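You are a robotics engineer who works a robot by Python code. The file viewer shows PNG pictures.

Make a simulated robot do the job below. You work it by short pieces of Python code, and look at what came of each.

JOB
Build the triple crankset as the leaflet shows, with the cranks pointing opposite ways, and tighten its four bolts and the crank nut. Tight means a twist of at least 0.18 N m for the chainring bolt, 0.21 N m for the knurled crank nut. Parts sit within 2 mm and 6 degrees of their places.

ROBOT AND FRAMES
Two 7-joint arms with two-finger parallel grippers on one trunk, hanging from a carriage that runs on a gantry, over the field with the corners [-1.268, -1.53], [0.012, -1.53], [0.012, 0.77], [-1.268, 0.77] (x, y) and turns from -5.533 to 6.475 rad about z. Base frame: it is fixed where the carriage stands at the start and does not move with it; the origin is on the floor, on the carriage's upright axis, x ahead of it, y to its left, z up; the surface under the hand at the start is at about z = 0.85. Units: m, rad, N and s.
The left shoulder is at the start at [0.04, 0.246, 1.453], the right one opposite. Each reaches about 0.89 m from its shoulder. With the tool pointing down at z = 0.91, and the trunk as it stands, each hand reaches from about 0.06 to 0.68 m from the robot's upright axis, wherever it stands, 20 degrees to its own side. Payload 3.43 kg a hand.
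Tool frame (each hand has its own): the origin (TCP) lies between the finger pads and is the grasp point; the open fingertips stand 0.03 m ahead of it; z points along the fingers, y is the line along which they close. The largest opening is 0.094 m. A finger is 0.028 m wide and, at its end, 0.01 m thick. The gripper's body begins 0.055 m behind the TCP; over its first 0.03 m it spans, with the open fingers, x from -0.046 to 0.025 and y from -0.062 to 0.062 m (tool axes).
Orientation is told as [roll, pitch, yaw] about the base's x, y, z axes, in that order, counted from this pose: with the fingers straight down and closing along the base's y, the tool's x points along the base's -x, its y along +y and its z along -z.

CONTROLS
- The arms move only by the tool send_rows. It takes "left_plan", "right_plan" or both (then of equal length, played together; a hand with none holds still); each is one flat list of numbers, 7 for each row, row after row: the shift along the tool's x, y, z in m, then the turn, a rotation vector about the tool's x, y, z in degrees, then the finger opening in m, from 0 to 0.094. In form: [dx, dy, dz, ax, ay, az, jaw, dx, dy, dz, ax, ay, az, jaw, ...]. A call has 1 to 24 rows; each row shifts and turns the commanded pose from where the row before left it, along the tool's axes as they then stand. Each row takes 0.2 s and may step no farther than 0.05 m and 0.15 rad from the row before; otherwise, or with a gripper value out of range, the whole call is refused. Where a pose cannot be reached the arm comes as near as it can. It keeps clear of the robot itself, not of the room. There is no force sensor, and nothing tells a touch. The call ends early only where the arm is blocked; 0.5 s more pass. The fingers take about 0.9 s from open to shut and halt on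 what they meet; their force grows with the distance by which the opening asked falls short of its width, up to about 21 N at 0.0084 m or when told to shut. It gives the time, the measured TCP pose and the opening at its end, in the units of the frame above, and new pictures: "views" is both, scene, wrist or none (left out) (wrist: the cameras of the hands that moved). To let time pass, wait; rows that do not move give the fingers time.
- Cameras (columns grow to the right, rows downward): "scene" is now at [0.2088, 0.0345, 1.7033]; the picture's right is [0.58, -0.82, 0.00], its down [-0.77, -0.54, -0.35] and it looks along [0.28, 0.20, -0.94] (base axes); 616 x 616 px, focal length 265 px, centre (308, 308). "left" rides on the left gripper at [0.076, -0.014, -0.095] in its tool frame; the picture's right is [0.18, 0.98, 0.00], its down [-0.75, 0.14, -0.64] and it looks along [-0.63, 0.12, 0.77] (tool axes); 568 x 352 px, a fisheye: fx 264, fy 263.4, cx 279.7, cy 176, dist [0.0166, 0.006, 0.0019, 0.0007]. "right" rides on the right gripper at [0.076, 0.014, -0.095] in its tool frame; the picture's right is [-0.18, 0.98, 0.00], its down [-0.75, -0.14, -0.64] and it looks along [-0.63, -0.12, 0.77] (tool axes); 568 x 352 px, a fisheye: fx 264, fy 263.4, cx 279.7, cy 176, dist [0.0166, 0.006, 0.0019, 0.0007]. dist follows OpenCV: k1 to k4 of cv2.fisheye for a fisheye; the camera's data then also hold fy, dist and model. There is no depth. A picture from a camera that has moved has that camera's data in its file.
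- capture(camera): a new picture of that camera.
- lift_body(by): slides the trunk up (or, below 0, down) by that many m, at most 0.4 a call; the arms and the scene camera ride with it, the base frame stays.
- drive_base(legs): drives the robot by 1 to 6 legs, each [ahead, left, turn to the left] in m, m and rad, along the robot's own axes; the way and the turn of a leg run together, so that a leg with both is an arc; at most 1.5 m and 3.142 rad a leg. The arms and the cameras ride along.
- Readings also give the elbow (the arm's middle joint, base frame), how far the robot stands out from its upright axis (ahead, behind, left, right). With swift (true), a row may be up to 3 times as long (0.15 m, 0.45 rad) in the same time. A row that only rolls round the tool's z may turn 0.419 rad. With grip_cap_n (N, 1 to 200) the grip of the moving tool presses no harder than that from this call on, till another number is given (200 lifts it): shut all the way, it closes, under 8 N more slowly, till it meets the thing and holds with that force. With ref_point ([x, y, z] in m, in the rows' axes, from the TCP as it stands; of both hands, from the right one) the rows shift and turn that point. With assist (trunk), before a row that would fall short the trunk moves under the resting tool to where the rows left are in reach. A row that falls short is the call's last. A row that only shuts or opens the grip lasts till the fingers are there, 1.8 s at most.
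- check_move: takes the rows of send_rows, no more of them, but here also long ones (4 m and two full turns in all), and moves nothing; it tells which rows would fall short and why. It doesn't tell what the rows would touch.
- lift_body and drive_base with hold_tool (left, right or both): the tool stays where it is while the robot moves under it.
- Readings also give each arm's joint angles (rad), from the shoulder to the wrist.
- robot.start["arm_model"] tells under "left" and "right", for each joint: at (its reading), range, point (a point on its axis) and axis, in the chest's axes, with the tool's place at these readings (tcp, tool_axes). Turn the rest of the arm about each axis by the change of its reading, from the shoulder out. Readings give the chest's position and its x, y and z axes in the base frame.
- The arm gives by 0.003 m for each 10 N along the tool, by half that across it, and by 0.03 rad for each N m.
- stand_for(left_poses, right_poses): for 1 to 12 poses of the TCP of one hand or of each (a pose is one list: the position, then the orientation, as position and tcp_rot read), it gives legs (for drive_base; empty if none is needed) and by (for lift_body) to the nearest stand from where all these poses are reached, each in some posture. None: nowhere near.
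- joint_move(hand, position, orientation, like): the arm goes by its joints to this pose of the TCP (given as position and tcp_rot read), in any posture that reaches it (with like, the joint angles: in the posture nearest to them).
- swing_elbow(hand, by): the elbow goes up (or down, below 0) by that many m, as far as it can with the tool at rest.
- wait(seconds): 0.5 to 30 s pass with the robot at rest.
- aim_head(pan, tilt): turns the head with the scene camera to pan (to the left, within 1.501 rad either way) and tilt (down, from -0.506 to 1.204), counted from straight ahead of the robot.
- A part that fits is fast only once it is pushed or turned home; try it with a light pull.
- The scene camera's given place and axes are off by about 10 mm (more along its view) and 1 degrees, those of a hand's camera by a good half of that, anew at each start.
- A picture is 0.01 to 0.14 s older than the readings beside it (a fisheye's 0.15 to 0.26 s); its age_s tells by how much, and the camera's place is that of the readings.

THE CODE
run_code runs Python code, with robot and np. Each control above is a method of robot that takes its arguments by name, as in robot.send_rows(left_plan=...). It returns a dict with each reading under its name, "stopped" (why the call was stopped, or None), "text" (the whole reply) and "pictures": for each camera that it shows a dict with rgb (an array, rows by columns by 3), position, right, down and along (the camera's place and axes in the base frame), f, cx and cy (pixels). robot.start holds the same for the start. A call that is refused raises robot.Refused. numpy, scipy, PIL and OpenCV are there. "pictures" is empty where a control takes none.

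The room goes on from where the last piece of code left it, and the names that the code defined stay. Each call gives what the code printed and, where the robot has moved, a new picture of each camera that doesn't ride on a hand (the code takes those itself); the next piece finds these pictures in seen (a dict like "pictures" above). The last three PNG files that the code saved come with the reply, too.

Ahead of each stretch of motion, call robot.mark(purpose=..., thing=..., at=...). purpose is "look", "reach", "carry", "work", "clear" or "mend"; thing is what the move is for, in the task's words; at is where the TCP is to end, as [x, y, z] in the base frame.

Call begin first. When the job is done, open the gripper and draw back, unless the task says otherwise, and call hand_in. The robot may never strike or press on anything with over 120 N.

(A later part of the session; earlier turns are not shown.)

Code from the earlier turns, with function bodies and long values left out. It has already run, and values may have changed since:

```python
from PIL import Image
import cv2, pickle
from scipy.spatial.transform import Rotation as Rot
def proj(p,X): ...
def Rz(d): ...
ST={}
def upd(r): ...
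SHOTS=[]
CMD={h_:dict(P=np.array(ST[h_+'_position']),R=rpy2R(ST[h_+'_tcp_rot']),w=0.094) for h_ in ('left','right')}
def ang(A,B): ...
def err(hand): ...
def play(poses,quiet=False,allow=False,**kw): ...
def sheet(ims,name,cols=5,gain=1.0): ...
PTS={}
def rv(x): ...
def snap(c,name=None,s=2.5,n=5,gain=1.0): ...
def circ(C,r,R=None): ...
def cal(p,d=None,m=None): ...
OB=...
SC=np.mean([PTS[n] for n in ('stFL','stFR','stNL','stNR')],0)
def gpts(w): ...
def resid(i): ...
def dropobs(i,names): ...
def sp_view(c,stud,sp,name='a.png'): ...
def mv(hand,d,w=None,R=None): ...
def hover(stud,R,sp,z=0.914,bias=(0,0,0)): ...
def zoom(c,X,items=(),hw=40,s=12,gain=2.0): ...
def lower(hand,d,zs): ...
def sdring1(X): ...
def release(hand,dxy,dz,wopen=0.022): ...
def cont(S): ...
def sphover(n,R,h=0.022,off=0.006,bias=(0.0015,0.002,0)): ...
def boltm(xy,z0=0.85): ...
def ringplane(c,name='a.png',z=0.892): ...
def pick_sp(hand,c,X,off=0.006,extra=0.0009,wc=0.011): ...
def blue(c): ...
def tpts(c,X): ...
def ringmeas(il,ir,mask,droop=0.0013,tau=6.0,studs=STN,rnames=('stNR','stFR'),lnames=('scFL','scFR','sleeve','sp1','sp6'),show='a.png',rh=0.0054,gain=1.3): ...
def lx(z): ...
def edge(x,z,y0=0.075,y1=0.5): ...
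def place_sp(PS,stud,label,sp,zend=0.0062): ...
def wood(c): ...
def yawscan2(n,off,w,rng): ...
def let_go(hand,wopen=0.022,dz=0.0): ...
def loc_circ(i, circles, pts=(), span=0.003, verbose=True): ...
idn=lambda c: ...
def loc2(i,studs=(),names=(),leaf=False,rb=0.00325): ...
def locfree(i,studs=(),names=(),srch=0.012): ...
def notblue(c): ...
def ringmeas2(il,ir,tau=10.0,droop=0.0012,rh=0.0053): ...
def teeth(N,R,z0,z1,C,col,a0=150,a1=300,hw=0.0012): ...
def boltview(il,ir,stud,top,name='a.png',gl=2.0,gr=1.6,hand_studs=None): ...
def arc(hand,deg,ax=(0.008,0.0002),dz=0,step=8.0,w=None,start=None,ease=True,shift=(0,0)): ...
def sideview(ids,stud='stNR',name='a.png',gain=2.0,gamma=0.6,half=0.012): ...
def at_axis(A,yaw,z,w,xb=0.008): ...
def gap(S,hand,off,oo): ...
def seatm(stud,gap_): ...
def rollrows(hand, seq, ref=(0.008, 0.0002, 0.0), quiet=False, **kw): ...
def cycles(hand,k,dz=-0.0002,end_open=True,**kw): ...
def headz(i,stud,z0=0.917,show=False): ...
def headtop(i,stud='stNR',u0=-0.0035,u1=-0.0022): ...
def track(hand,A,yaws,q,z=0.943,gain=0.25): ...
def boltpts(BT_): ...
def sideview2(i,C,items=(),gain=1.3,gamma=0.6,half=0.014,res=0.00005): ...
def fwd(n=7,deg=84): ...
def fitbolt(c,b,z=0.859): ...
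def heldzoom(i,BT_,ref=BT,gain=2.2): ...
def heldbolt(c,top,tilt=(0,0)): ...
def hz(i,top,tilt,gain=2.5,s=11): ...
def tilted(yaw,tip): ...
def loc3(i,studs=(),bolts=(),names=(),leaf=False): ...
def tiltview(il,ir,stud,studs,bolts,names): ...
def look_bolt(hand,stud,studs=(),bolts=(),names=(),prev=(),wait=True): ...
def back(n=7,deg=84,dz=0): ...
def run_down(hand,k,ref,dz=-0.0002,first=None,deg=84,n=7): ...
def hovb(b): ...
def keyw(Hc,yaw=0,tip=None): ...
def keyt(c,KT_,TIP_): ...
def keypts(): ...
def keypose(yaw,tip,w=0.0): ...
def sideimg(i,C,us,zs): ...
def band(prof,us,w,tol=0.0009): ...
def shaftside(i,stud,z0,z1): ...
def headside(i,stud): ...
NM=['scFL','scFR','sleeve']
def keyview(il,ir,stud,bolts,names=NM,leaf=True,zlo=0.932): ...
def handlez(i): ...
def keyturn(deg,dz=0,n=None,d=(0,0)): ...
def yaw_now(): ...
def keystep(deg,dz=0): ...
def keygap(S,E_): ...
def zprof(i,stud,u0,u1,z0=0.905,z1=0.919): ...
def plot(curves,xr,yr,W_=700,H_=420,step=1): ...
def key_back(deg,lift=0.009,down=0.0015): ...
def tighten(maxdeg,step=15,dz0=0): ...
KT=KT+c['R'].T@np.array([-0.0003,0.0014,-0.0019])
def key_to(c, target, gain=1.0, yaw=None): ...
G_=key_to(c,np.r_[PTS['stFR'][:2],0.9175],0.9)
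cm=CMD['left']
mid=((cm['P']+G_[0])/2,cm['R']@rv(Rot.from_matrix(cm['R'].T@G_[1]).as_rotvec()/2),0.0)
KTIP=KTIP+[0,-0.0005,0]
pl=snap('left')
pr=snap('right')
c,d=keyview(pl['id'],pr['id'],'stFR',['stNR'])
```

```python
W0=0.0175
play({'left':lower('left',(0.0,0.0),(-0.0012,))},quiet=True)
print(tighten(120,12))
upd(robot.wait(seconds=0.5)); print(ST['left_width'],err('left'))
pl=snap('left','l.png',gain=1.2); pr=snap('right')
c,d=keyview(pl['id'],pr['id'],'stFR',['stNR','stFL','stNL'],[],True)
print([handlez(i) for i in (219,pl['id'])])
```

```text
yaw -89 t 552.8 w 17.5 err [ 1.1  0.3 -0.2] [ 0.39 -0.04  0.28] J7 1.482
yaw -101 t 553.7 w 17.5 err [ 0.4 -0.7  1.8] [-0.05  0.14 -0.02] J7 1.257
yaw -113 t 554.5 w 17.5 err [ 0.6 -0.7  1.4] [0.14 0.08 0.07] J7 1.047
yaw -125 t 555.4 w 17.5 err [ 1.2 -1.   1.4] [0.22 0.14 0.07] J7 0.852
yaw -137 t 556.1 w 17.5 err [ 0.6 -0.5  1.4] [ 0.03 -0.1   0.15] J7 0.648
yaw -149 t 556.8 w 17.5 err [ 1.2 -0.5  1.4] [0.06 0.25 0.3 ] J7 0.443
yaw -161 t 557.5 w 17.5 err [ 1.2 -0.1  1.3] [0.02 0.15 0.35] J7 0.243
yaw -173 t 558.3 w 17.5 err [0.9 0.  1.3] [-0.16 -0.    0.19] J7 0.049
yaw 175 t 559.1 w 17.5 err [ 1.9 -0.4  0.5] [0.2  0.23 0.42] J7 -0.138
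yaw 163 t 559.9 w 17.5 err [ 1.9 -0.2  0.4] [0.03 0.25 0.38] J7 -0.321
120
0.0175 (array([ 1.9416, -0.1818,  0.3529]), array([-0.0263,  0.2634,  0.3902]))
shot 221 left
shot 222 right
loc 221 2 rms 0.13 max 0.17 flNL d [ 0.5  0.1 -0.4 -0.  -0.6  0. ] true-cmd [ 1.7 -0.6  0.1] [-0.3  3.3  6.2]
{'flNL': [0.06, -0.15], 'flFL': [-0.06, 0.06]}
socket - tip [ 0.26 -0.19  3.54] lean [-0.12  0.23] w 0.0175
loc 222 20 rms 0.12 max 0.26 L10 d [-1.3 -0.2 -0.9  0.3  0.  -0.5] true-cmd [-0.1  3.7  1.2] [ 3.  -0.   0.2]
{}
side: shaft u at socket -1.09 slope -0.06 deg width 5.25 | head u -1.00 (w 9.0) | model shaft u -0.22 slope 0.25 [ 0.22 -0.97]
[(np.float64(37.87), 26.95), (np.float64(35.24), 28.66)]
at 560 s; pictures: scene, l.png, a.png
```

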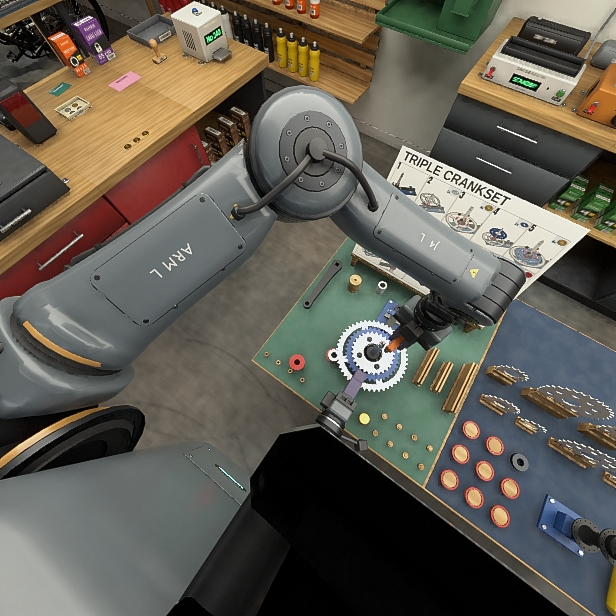

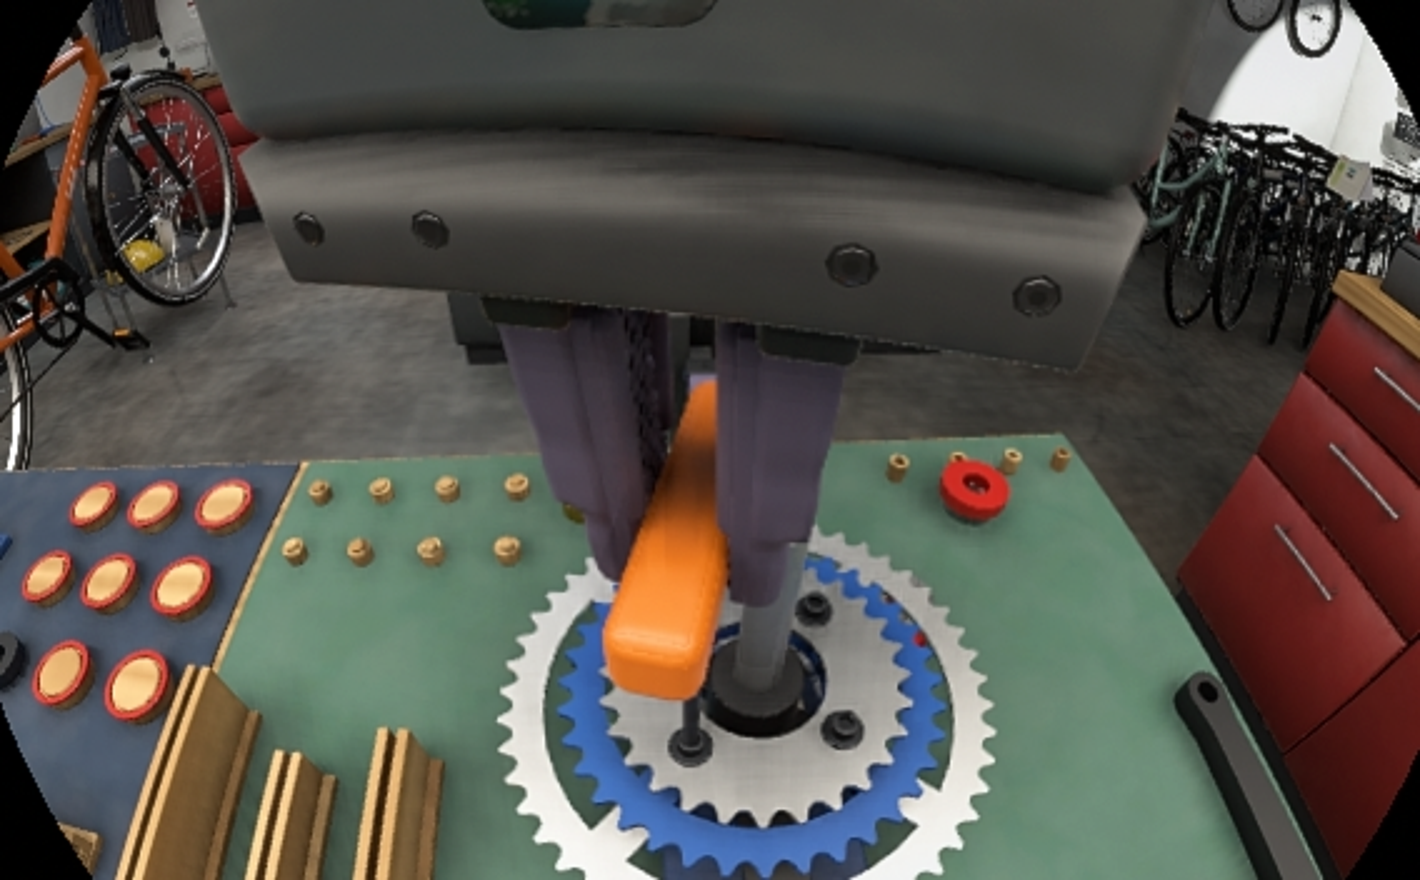

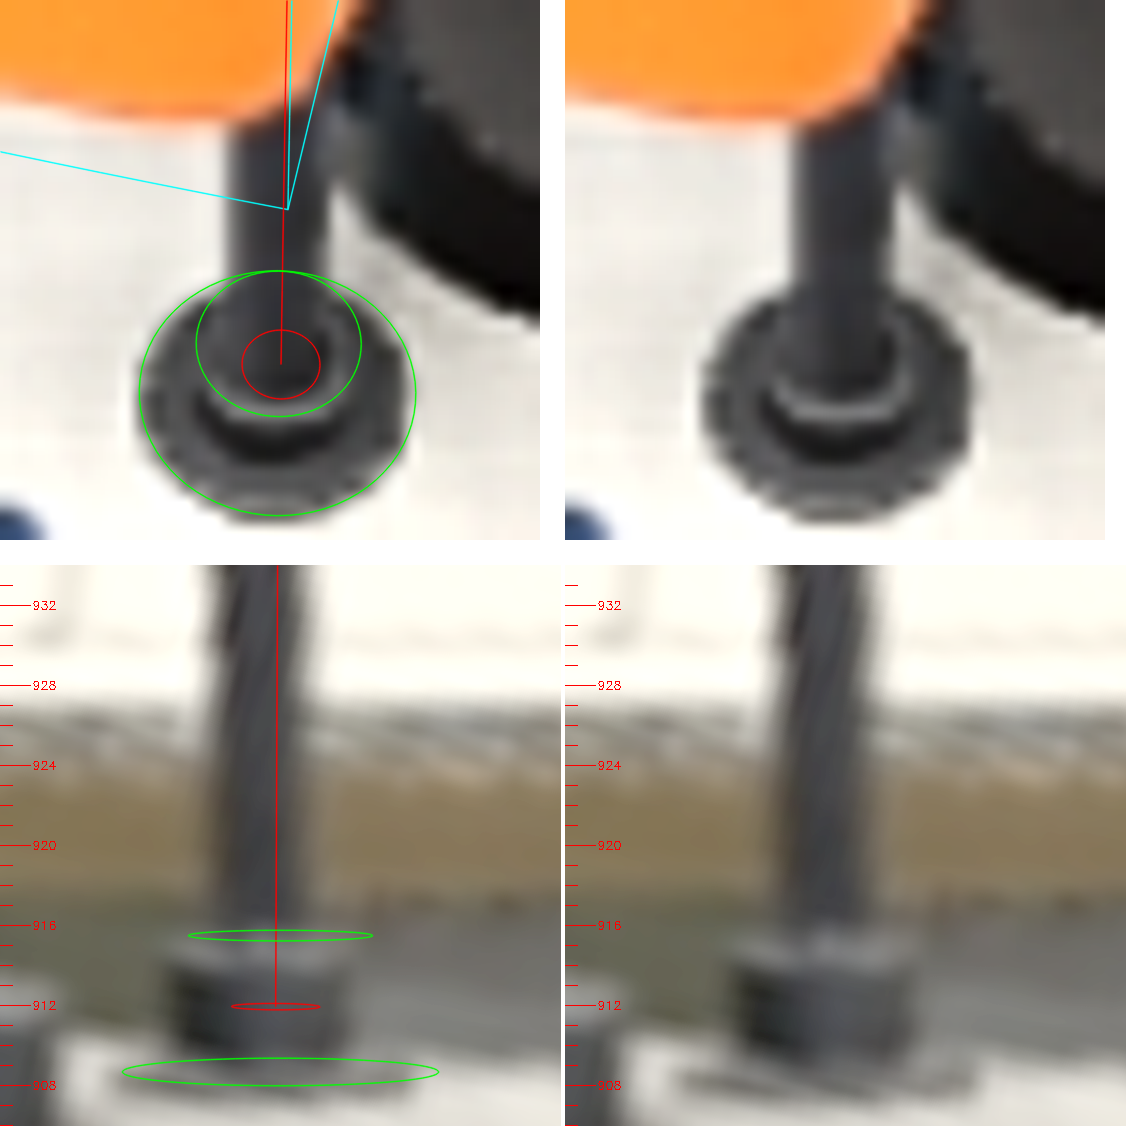

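```python
def wide(i,gain=1.5,res=0.0001,u=(-0.035,0.075),z=(0.872,0.922)):
    c=cal(i); C=np.r_[SC[:2],0.0]; v=C-c['position']; v[2]=0; v/=np.linalg.norm(v); e1=np.cross(v,[0,0,1.])
    U,Z=np.meshgrid(np.arange(*u,res),np.arange(z[1],z[0],-res)); uv=proj(c,C+U.reshape(-1,1)*e1+Z.reshape(-1,1)*np.array([0,0,1.])).astype(np.float32)
    im=cv2.remap(c['rgb'],uv[:,0].reshape(U.shape),uv[:,1].reshape(U.shape),cv2.INTER_CUBIC); im=(255*np.clip(im/255.*gain,0,1)**0.7).astype(np.uint8)
    cv2.putText(im,str(i),(5,14),0,0.5,(0,255,0),1); return im
A_=wide(194,u=(-0.035,0.115)); B_=wide(222,u=(-0.035,0.115))
g=lambda x:x.astype(float).mean(2)
sheet([A_,B_,np.dstack([g(A_),g(B_),g(B_)]).astype(np.uint8)],'a.png',1)
```

```text
at 560 s; pictures: a.png
```

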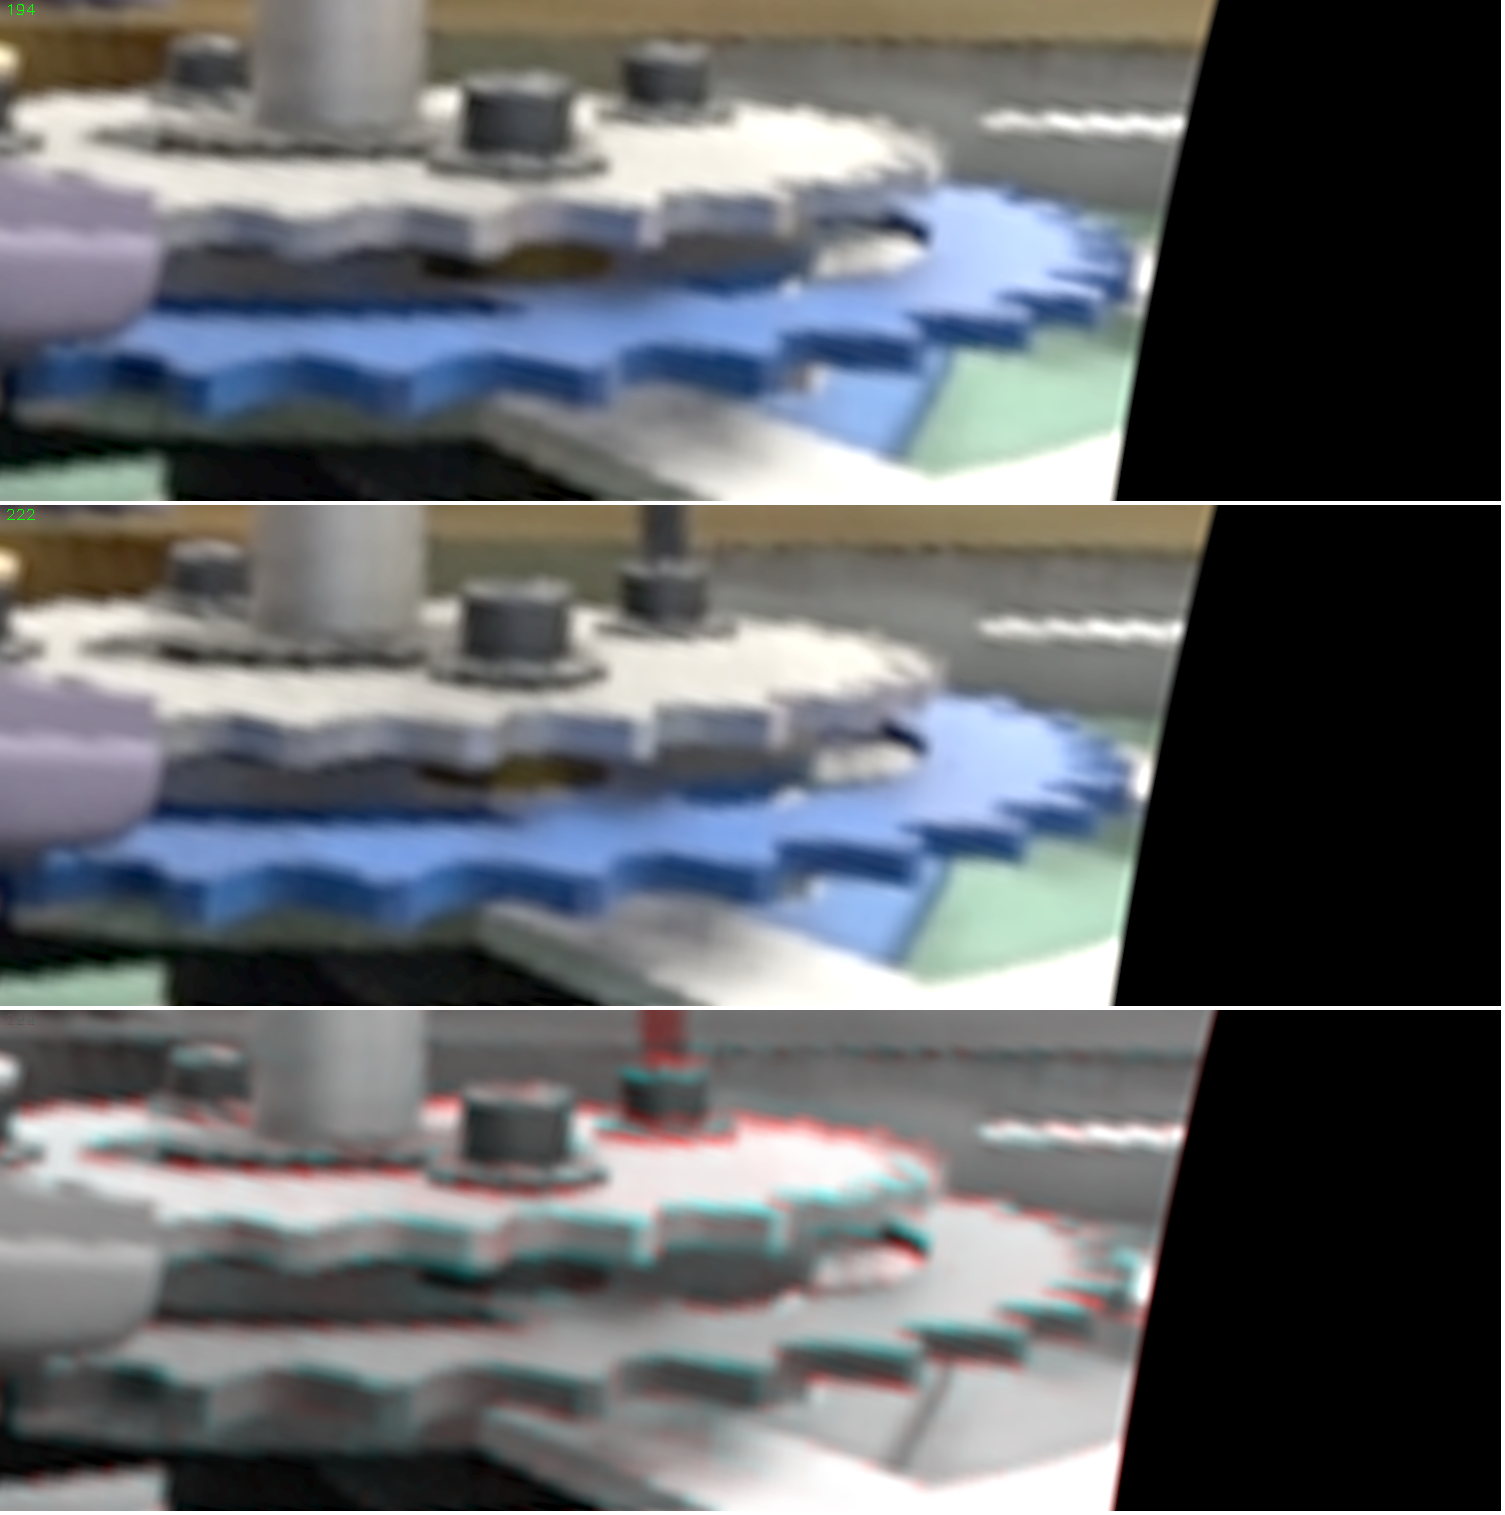

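```python
def hedges(i,rows=(244,262)):
    r=SHOTS[i]['rgb'][::-1,::-1].astype(float); f=r[...,0]-r[...,2]; L=[];Rr=[]
    for y in range(*rows):
        p=f[y,232:300]; ins=np.where(p>0.5*p.max())[0]; a,b=ins[0],ins[-1]
        lo=p[a-4:a-2].mean(); hi=p[a+2:a+4].mean(); L.append(232+a+1.5-((p[a-2:a+2]-lo)/(hi-lo)).sum())
        lo=p[b+3:b+5].mean(); hi=p[b-3:b-1].mean(); Rr.append(232+b-1.5+((p[b-1:b+3]-lo)/(hi-lo)).sum())
    return np.median(np.array(L)+0.3*(np.arange(*rows)-253)*0),np.median(Rr),L,Rr
for i in (193,195,197,199,201,203,205,207,209,211,213,215,217,219,221):
    o=hedges(i); print(i,'L %.2f R %.2f'%(np.mean(o[2]),np.mean(o[3])),np.round(Rot.from_matrix(cal(i)['R']@SHOTS[i]['cmd']['R'].T).as_rotvec()[2]*1000,1))
ims=[]
for i in (199,201,203,205,211,213,219,221):
    im=np.array(Image.fromarray(SHOTS[i]['rgb'][::-1,::-1][140:300,232:310]).resize((78*5,160*5),Image.BICUBIC))
    for x in (50,260): cv2.line(im,(x,0),(x,800),(0,255,0),1)
    cv2.putText(im,str(i),(5,14),0,0.5,(0,255,0),1); ims.append(im)
sheet(ims,'a.png',4,1.3)
```

```text
193 L 241.42 R 280.87 3.0
195 L 241.44 R 280.85 3.0
197 L 241.46 R 280.84 2.9
199 L 241.51 R 280.80 2.7
201 L 241.32 R 282.41 0.4
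203 L 241.25 R 284.66 0.5
205 L 241.44 R 280.92 1.8
207 L 241.45 R 281.05 1.1
209 L 241.50 R 280.89 0.1
211 L 241.29 R 284.46 7.2
213 L 241.98 R 281.46 1.4
215 L 241.94 R 281.31 -0.3
217 L 241.87 R 281.44 0.4
219 L 241.76 R 281.15 1.4
221 L 241.57 R 284.89 6.2
at 560 s; pictures: a.png
```

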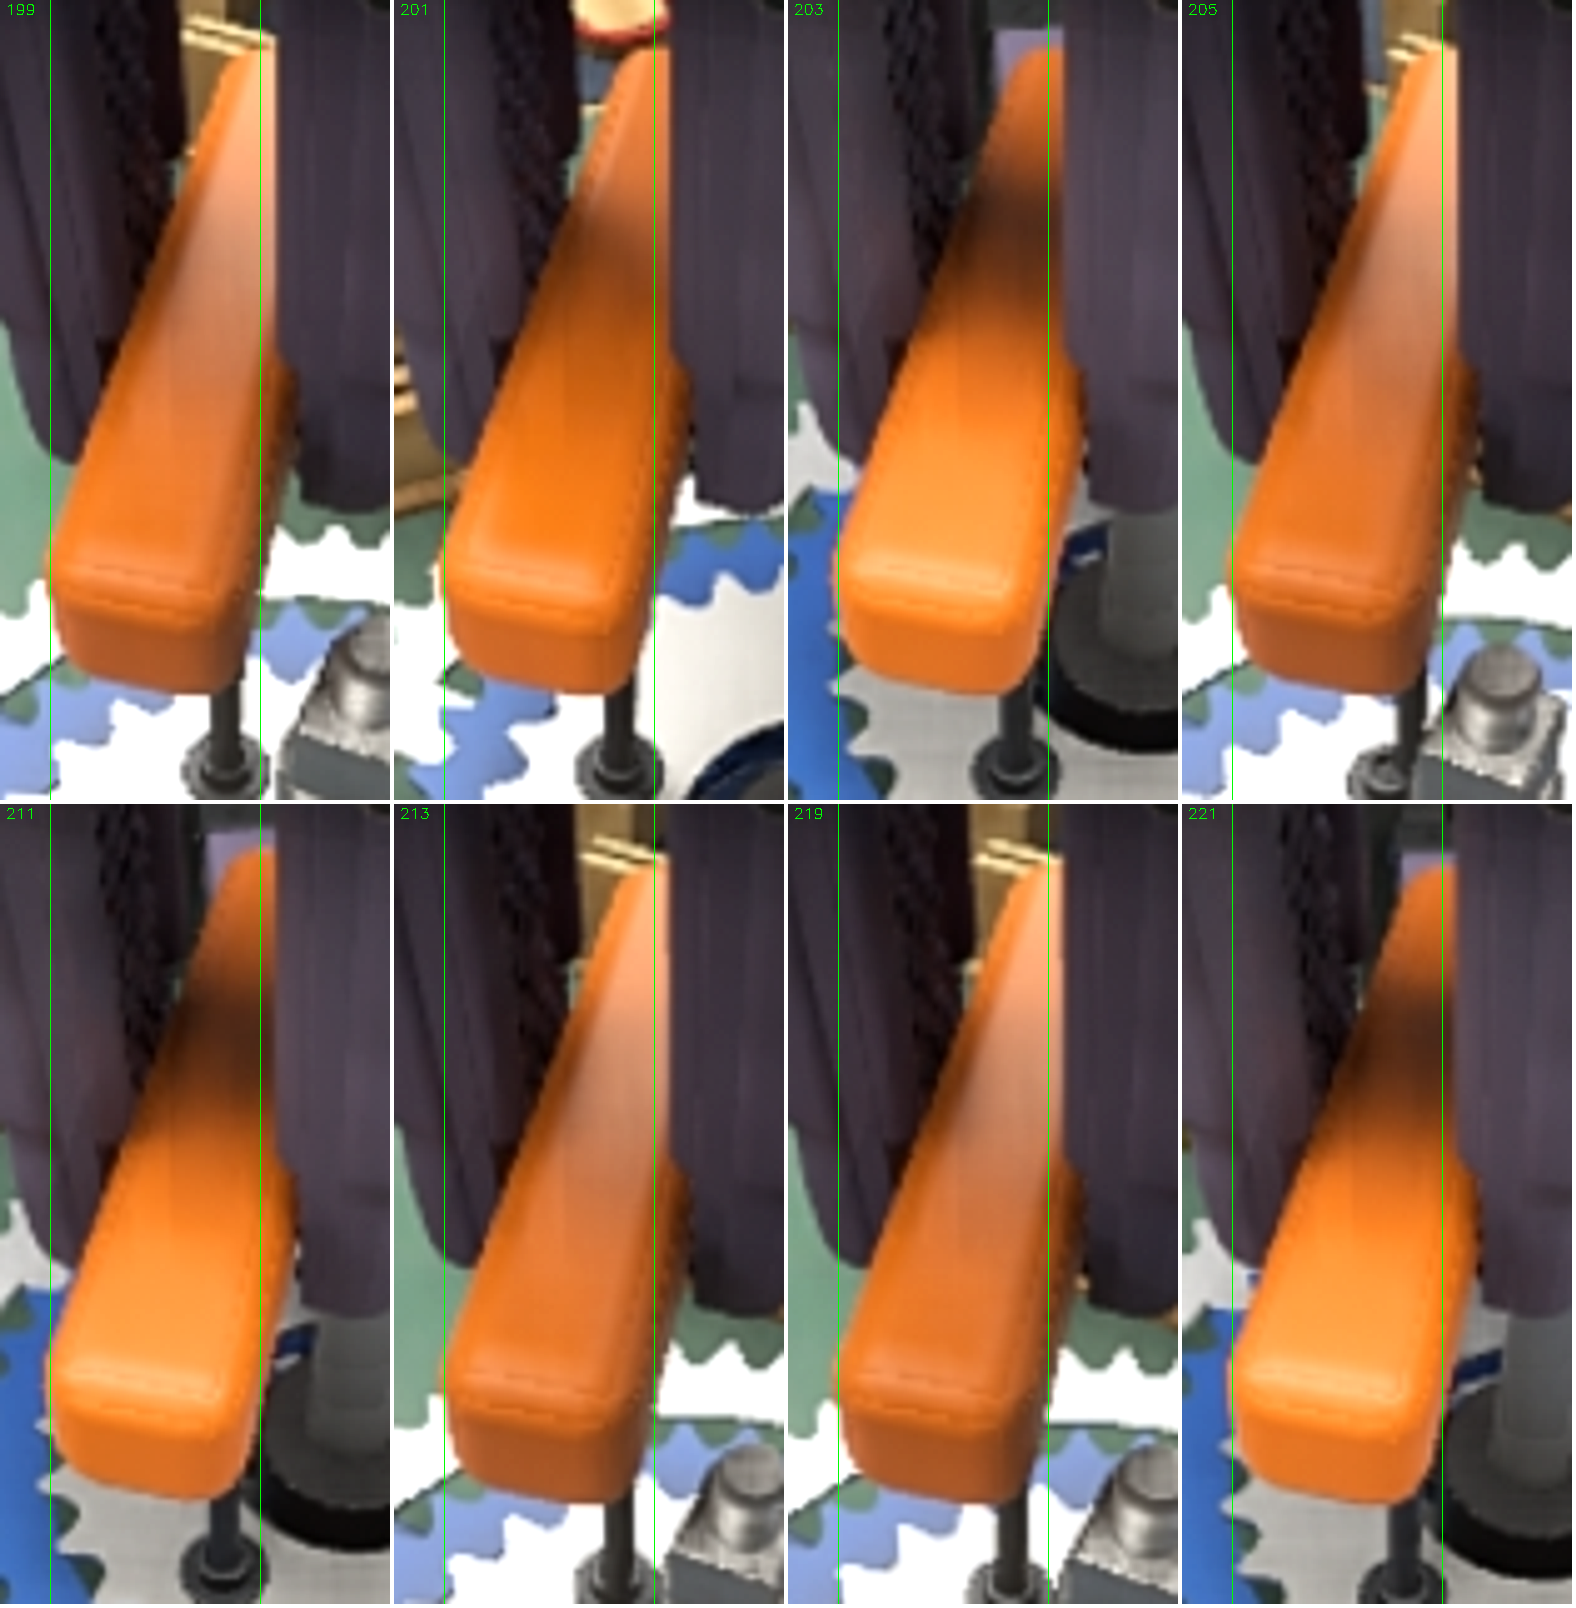

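```python
def key_back(deg,lift=0.009,down=0.0015,ease=3):
    S=keyturn(-ease,n=1); P,R,w=S[0]; S+=[(P+[0,0,z],R,0.0) for z in (0.003,0.007,lift)]; P1=S[-1][0]; A=P1+R@KTIP; deg-=ease; n=int(np.ceil(deg/8.3))
    for t in np.arange(1,n+1)/n: S.append((A+Rz(deg*t)@(P1-A)-[0,0,down*t**2],Rz(deg*t)@R,0.0))
    return S
play({'left':key_back(122,lift=0.009,down=0.002)})
upd(robot.wait(seconds=0.5))
pl=snap('left'); pr=snap('right')
c,d=keyview(pl['id'],pr['id'],'stFR',['stNR'])
```

```text
left t 564.5 P [0.4451, 0.2585, 1.0486] w 0.0175 err mm [ 2.3 -1.1  0.5] deg [ 0.16 -0.    0.2 ] q [1.56, 0.159, -1.759, 1.632, -1.197, -0.044, 1.726] cz 1.3737
shot 223 left
shot 224 right
loc 223 16 rms 0.11 max 0.24 scFR d [ 0.4 -0.2 -1.   0.8  0.9 -0.2] true-cmd [ 1.6 -1.3 -0.6] [ 3.3  1.8 -0.6]
{'scFL': [0.17, 0.14], 'scFR': [0.23, -0.08], 'sleeve': [-0.04, 0.05], 'flNR': [-0.03, 0.05]}
socket - tip [ 0.23  0.09 -2.72] lean [-0.36  0.12] w 0.0175
loc 224 21 rms 0.18 max 0.60 L40 d [-1.3 -0.2 -0.9  0.3  0.  -0.6] true-cmd [-0.3  3.7  1.1] [3.  0.1 0.1]
{}
side: shaft u at socket -3.39 slope 1.47 deg width 5.30 | head u -0.95 (w 8.8) | model shaft u 0.02 slope 0.20 [ 0.22 -0.97]
at 565 s; pictures: scene, a.png
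```

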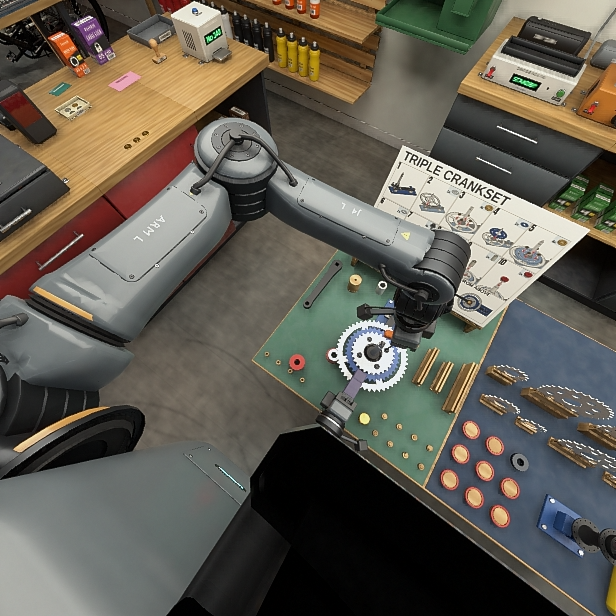

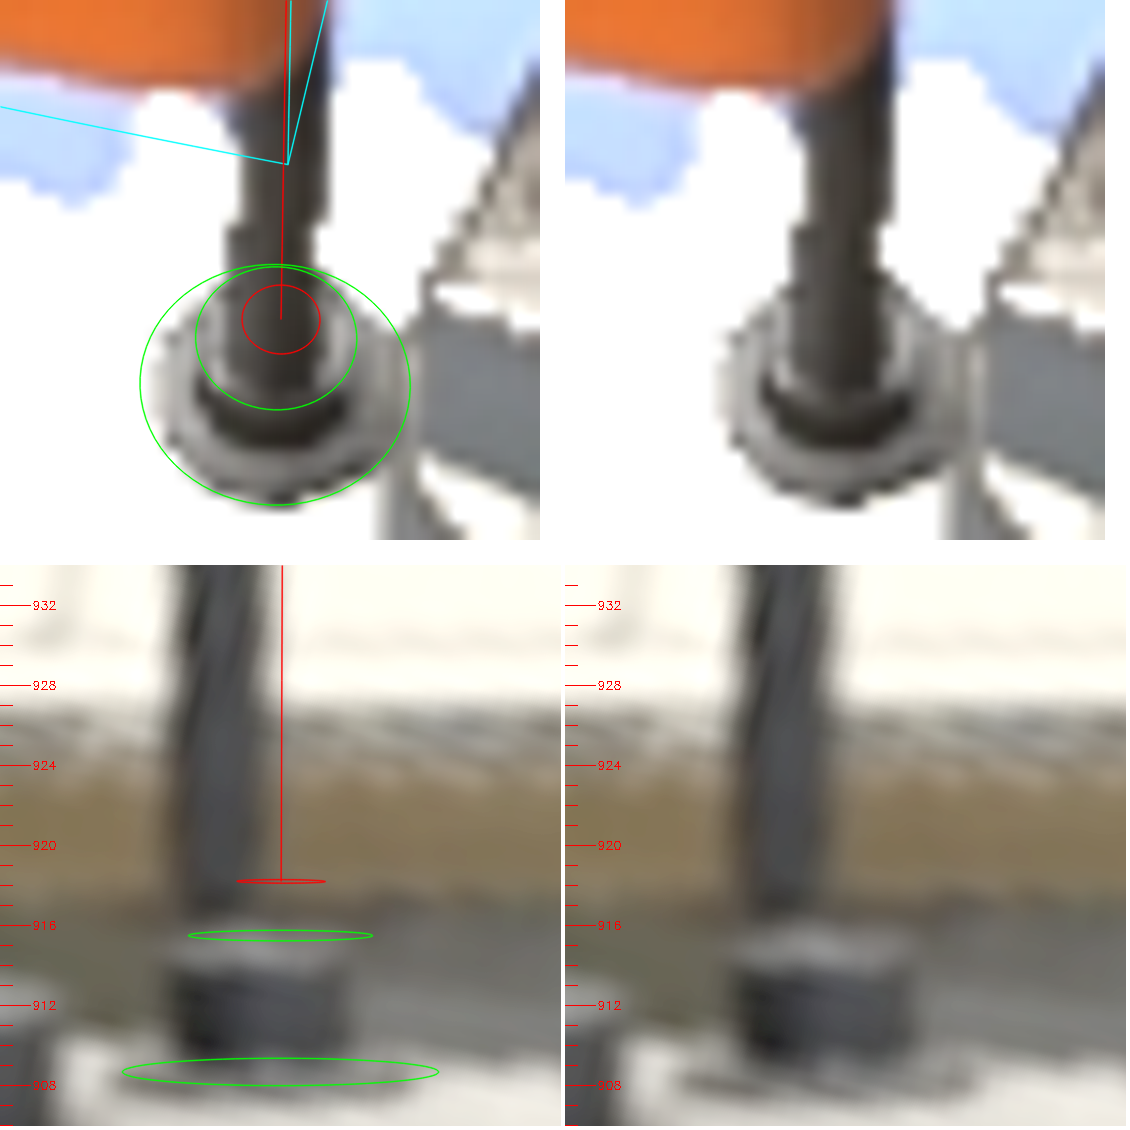

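```python
def spm():
    return [(circ([*SC[:2],z],r_),(0,255,0)) for z,r_ in ((1.0193,0.004),(1.006,0.004),(0.9925,0.0085))]
KT0=np.array([0.0004,0.0,0.0172]); KTIP0=KT0+0.1104*np.array([np.sin(np.radians(10)),0,np.cos(np.radians(10))])+[0,0.00045,0]
ims=[]
for il,ir,kt,kp in ((203,204,KT0,KTIP0),(211,212,KT0,KTIP0),(221,222,KT,KTIP),(223,224,KT,KTIP)):
    c=cal(il); C=np.array([0.435,0.268,1.02])
    ims.append(sideview2(ir,C,keyt(c,kt,kp)+spm(),half=0.05,res=0.00013,gain=1.5))
    X=c['P']+np.r_[keypts(),gpts(0.018)[0]]@c['R'].T; print(il,round(min(OB[n](X).min() for n in ('thread','square','spindle'))*1000,1))
sheet(ims,'a.png',2)
```

```text
203 4.7
211 3.3
221 5.2
223 6.5
at 565 s; pictures: a.png
```

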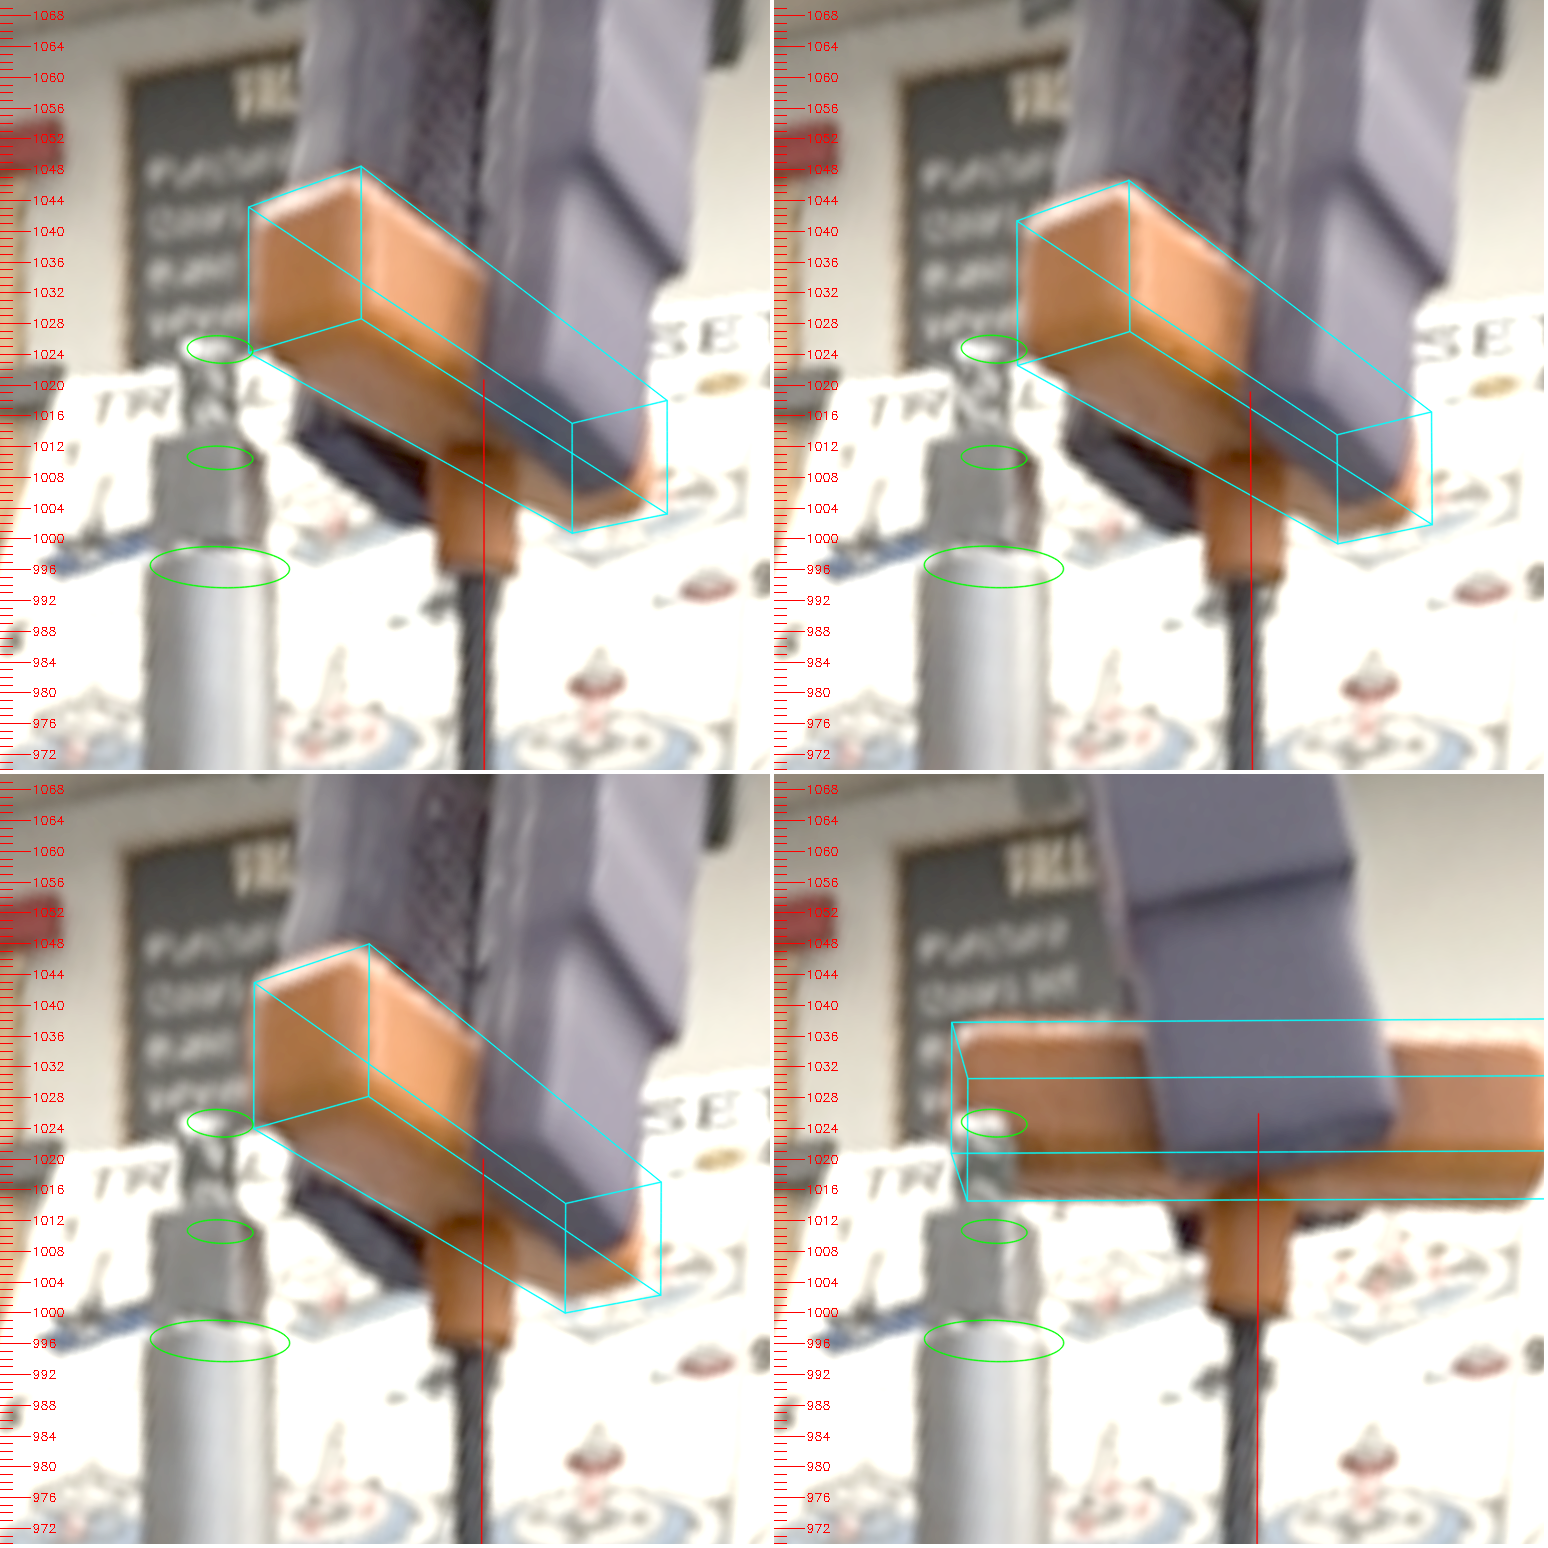

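```python
c=cal(223); xt=np.array([-0.225,0.974,0])
KTIP=KTIP+c['R'].T@(0.00245*xt+[0.0002,0,-0.0016]); KT=KT+c['R'].T@np.array([0,0,-0.0016])
print(KT,KTIP)
def key_move(G_,n=2):
    cm=CMD['left']; dv=Rot.from_matrix(cm['R'].T@G_[1]).as_rotvec(); t0=cm['P']+cm['R']@KTIP; t1=G_[0]+G_[1]@KTIP
    return [(t0+(t1-t0)*t-cm['R']@rv(dv*t)@KTIP,cm['R']@rv(dv*t),0.0) for t in np.arange(1,n+1)/n]
G_=key_to(c,np.r_[PTS['stFR'][:2],0.9172],1.0)
play({'left':key_move(G_)})
upd(robot.wait(seconds=0.5))
pl=snap('left'); pr=snap('right')
c,d=keyview(pl['id'],pr['id'],'stFR',['stNR'])
```

```text
[0.0024 0.     0.0204] [0.0256 0.0006 0.1284]
left t 565.9 P [0.4428, 0.2587, 1.0496] w 0.0175 err mm [ 0.4 -1.3  0.9] deg [ 0.1  -0.07  0.03] q [1.559, 0.176, -1.754, 1.653, -1.182, -0.058, 1.724] cz 1.3737
shot 225 left
shot 226 right
loc 225 16 rms 0.09 max 0.17 scFR d [ 1.3 -0.1 -0.1  0.5 -0.6 -1. ] true-cmd [ 1.4 -1.7  0. ] [ 3.8 -0.5  0.3]
{'scFL': [0.14, 0.08], 'scFR': [0.14, 0.1], 'sleeve': [-0.03, 0.13], 'flNR': [-0.03, -0.04]}
socket - tip [-0.17  0.3  -2.32] lean [0.03 0.22] w 0.0175
loc 226 20 rms 0.12 max 0.25 L10 d [-1.2 -0.2 -0.9  0.3  0.  -0.5] true-cmd [-0.2  3.7  1.1] [2.9 0.  0.2]
{}
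side: shaft u at socket -0.77 slope 0.22 deg width 4.92 | head u -1.23 (w 9.4) | model shaft u 0.32 slope 0.21 [ 0.22 -0.97]
at 566 s; pictures: scene, a.png
```

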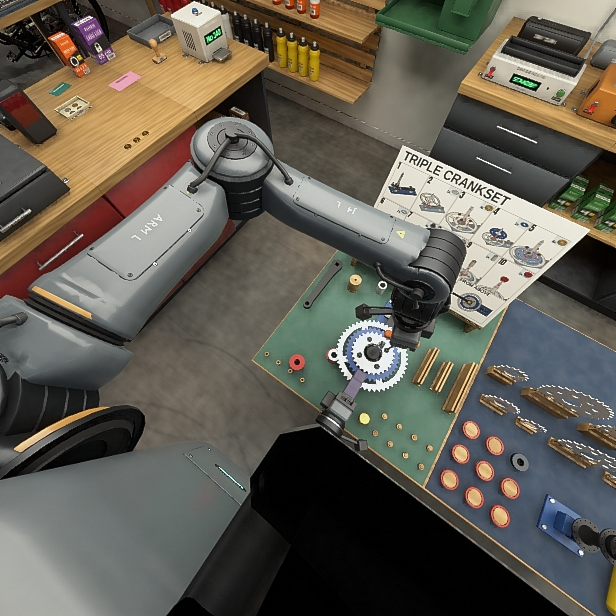

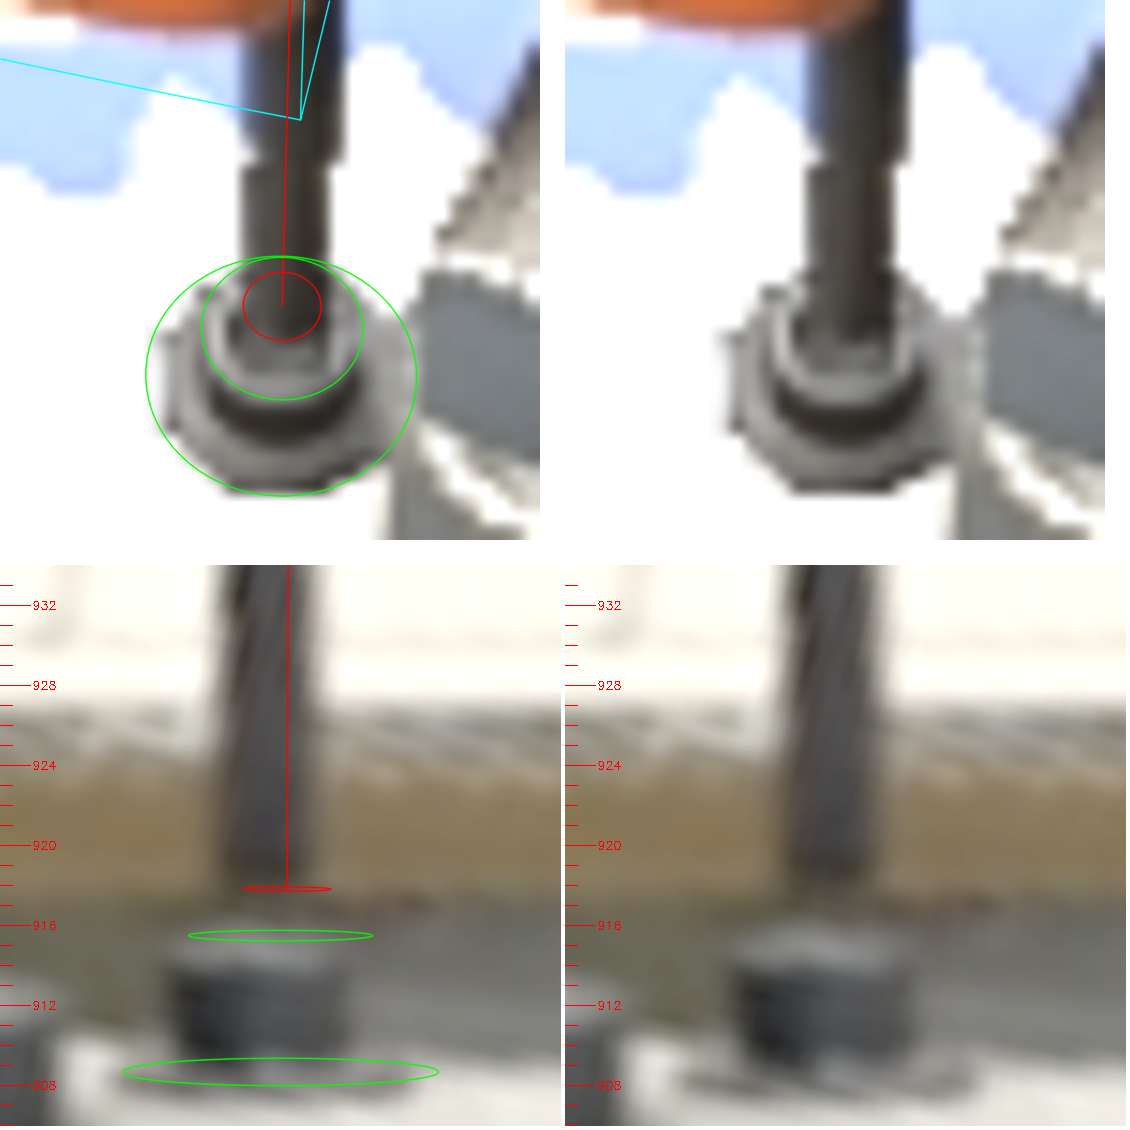

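```python
play({'left':lower('left',(0.0,0.0002),(-0.002,-0.004,-0.006,-0.0071))})
play({'left':lower('left',(0,0),(0,0))},grip_cap_n=7.5)
upd(robot.wait(seconds=0.5)); print(ST['left_width'])
pl=snap('left'); pr=snap('right')
c,d=keyview(pl['id'],pr['id'],'stFR',['stNR'])
o=hedges(pl['id']); print(np.mean(o[2]))
```

```text
left t 567.4 P [0.4435, 0.2606, 1.0435] w 0.0175 err mm [1.1 0.4 1.9] deg [-0.08 -0.06  0.07] q [1.548, 0.183, -1.758, 1.655, -1.171, -0.066, 1.717] cz 1.3738
left t 568.2 P [0.4434, 0.2606, 1.0435] w 0.0175 err mm [1.  0.4 1.9] deg [-0.08 -0.06  0.07] q [1.548, 0.183, -1.758, 1.656, -1.171, -0.068, 1.719] cz 1.3737
0.0175
shot 227 left
shot 228 right
loc 227 16 rms 0.10 max 0.21 scFR d [-0.3 -0.6  0.2  0.1 -0.2 -1.3] true-cmd [ 1.6 -0.9  2.9] [-1.1 -2.3  1.3]
{'scFL': [0.13, 0.16], 'scFR': [0.19, 0.1], 'sleeve': [-0.07, 0.09], 'flNR': [-0.14, -0.06]}
socket - tip [-0.55 -0.06  1.91] lean [ 0.13 -0.07] w 0.0175
loc 228 19 rms 0.12 max 0.21 L41 d [-1.2 -0.1 -0.9  0.3 -0.1 -0.6] true-cmd [0.2 3.6 1.2] [ 2.9 -0.2  0.1]
{}
side: shaft u at socket -1.02 slope -0.12 deg width 5.20 | head u -0.83 (w 9.1) | model shaft u 0.07 slope -0.09 [ 0.22 -0.97]
241.85049509797852
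at 569 s; pictures: scene, a.png
```

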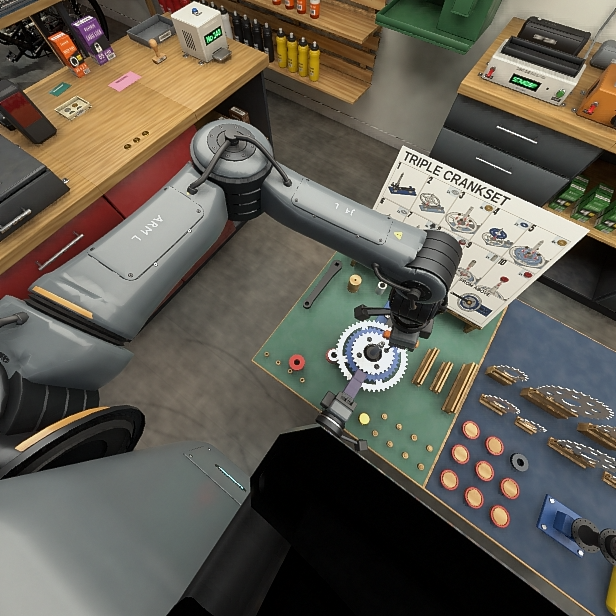

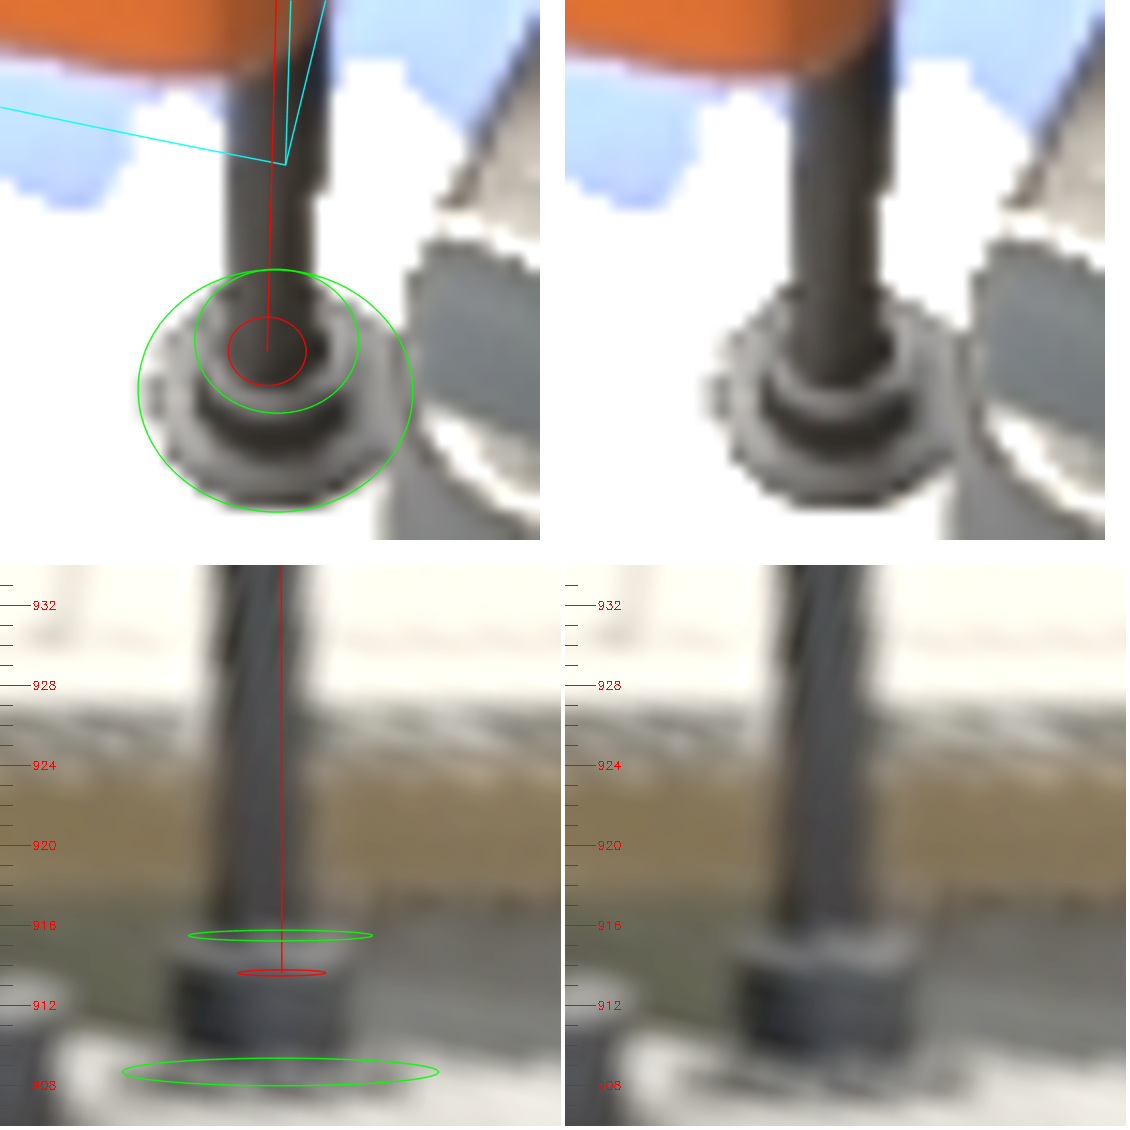

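```python
def tighten(maxdeg,step=12,dw=0.0003,lag=0.75):
    done=0
    while done<maxdeg-1:
        s=min(step,maxdeg-done); w_,ye=keystep(s); done+=s
        if w_>W0+dw or ye>lag: break
    return done
print(tighten(36,12))
upd(robot.wait(seconds=0.5)); print(ST['left_width'],err('left'))
pl=snap('left'); pr=snap('right')
c,d=keyview(pl['id'],pr['id'],'stFR',['stNR','stFL'],NM,True)
o=hedges(pl['id']); print(np.mean(o[2]))
```

```text
yaw -87 t 569.6 w 17.5 err [1.1 0.8 2. ] [-0.32 -0.06  0.04] J7 1.494
yaw -99 t 570.3 w 17.5 err [ 1.  -0.3  2.4] [ 0.07 -0.05  0.07] J7 1.276
yaw -111 t 571.1 w 17.6 err [ 2.4 -1.1  2. ] [-0.05  0.28  0.09] J7 1.058
36
0.0175 (array([ 1.8921, -1.1188,  1.8802]), array([-0.1191, -0.0591,  0.0467]))
shot 229 left
shot 230 right
fail scFL 229
fail sleeve 229
loc 229 13 rms 0.10 max 0.17 L55 d [ 0.4 -0.6  0.3 -0.1 -0.3  0.3] true-cmd [ 1.9 -1.7  2.3] [-2.   0.3  0.7]
{'scFR': [0.11, 0.02], 'flNR': [-0.02, 0.04]}
socket - tip [-0.51  0.92  2.52] lean [-0.01 -0.12] w 0.0175
loc 230 20 rms 0.11 max 0.24 L38 d [-1.2  0.2 -0.5  0.1 -0.5  0.4] true-cmd [0.4 3.8 1. ] [ 3.1 -0.9 -0.1]
{}
side: shaft u at socket -1.16 slope 0.50 deg width 4.50 | head u -0.75 (w 8.8) | model shaft u 1.00 slope -0.11 [ 0.22 -0.97]
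241.3567026327767
at 572 s; pictures: scene, a.png
```

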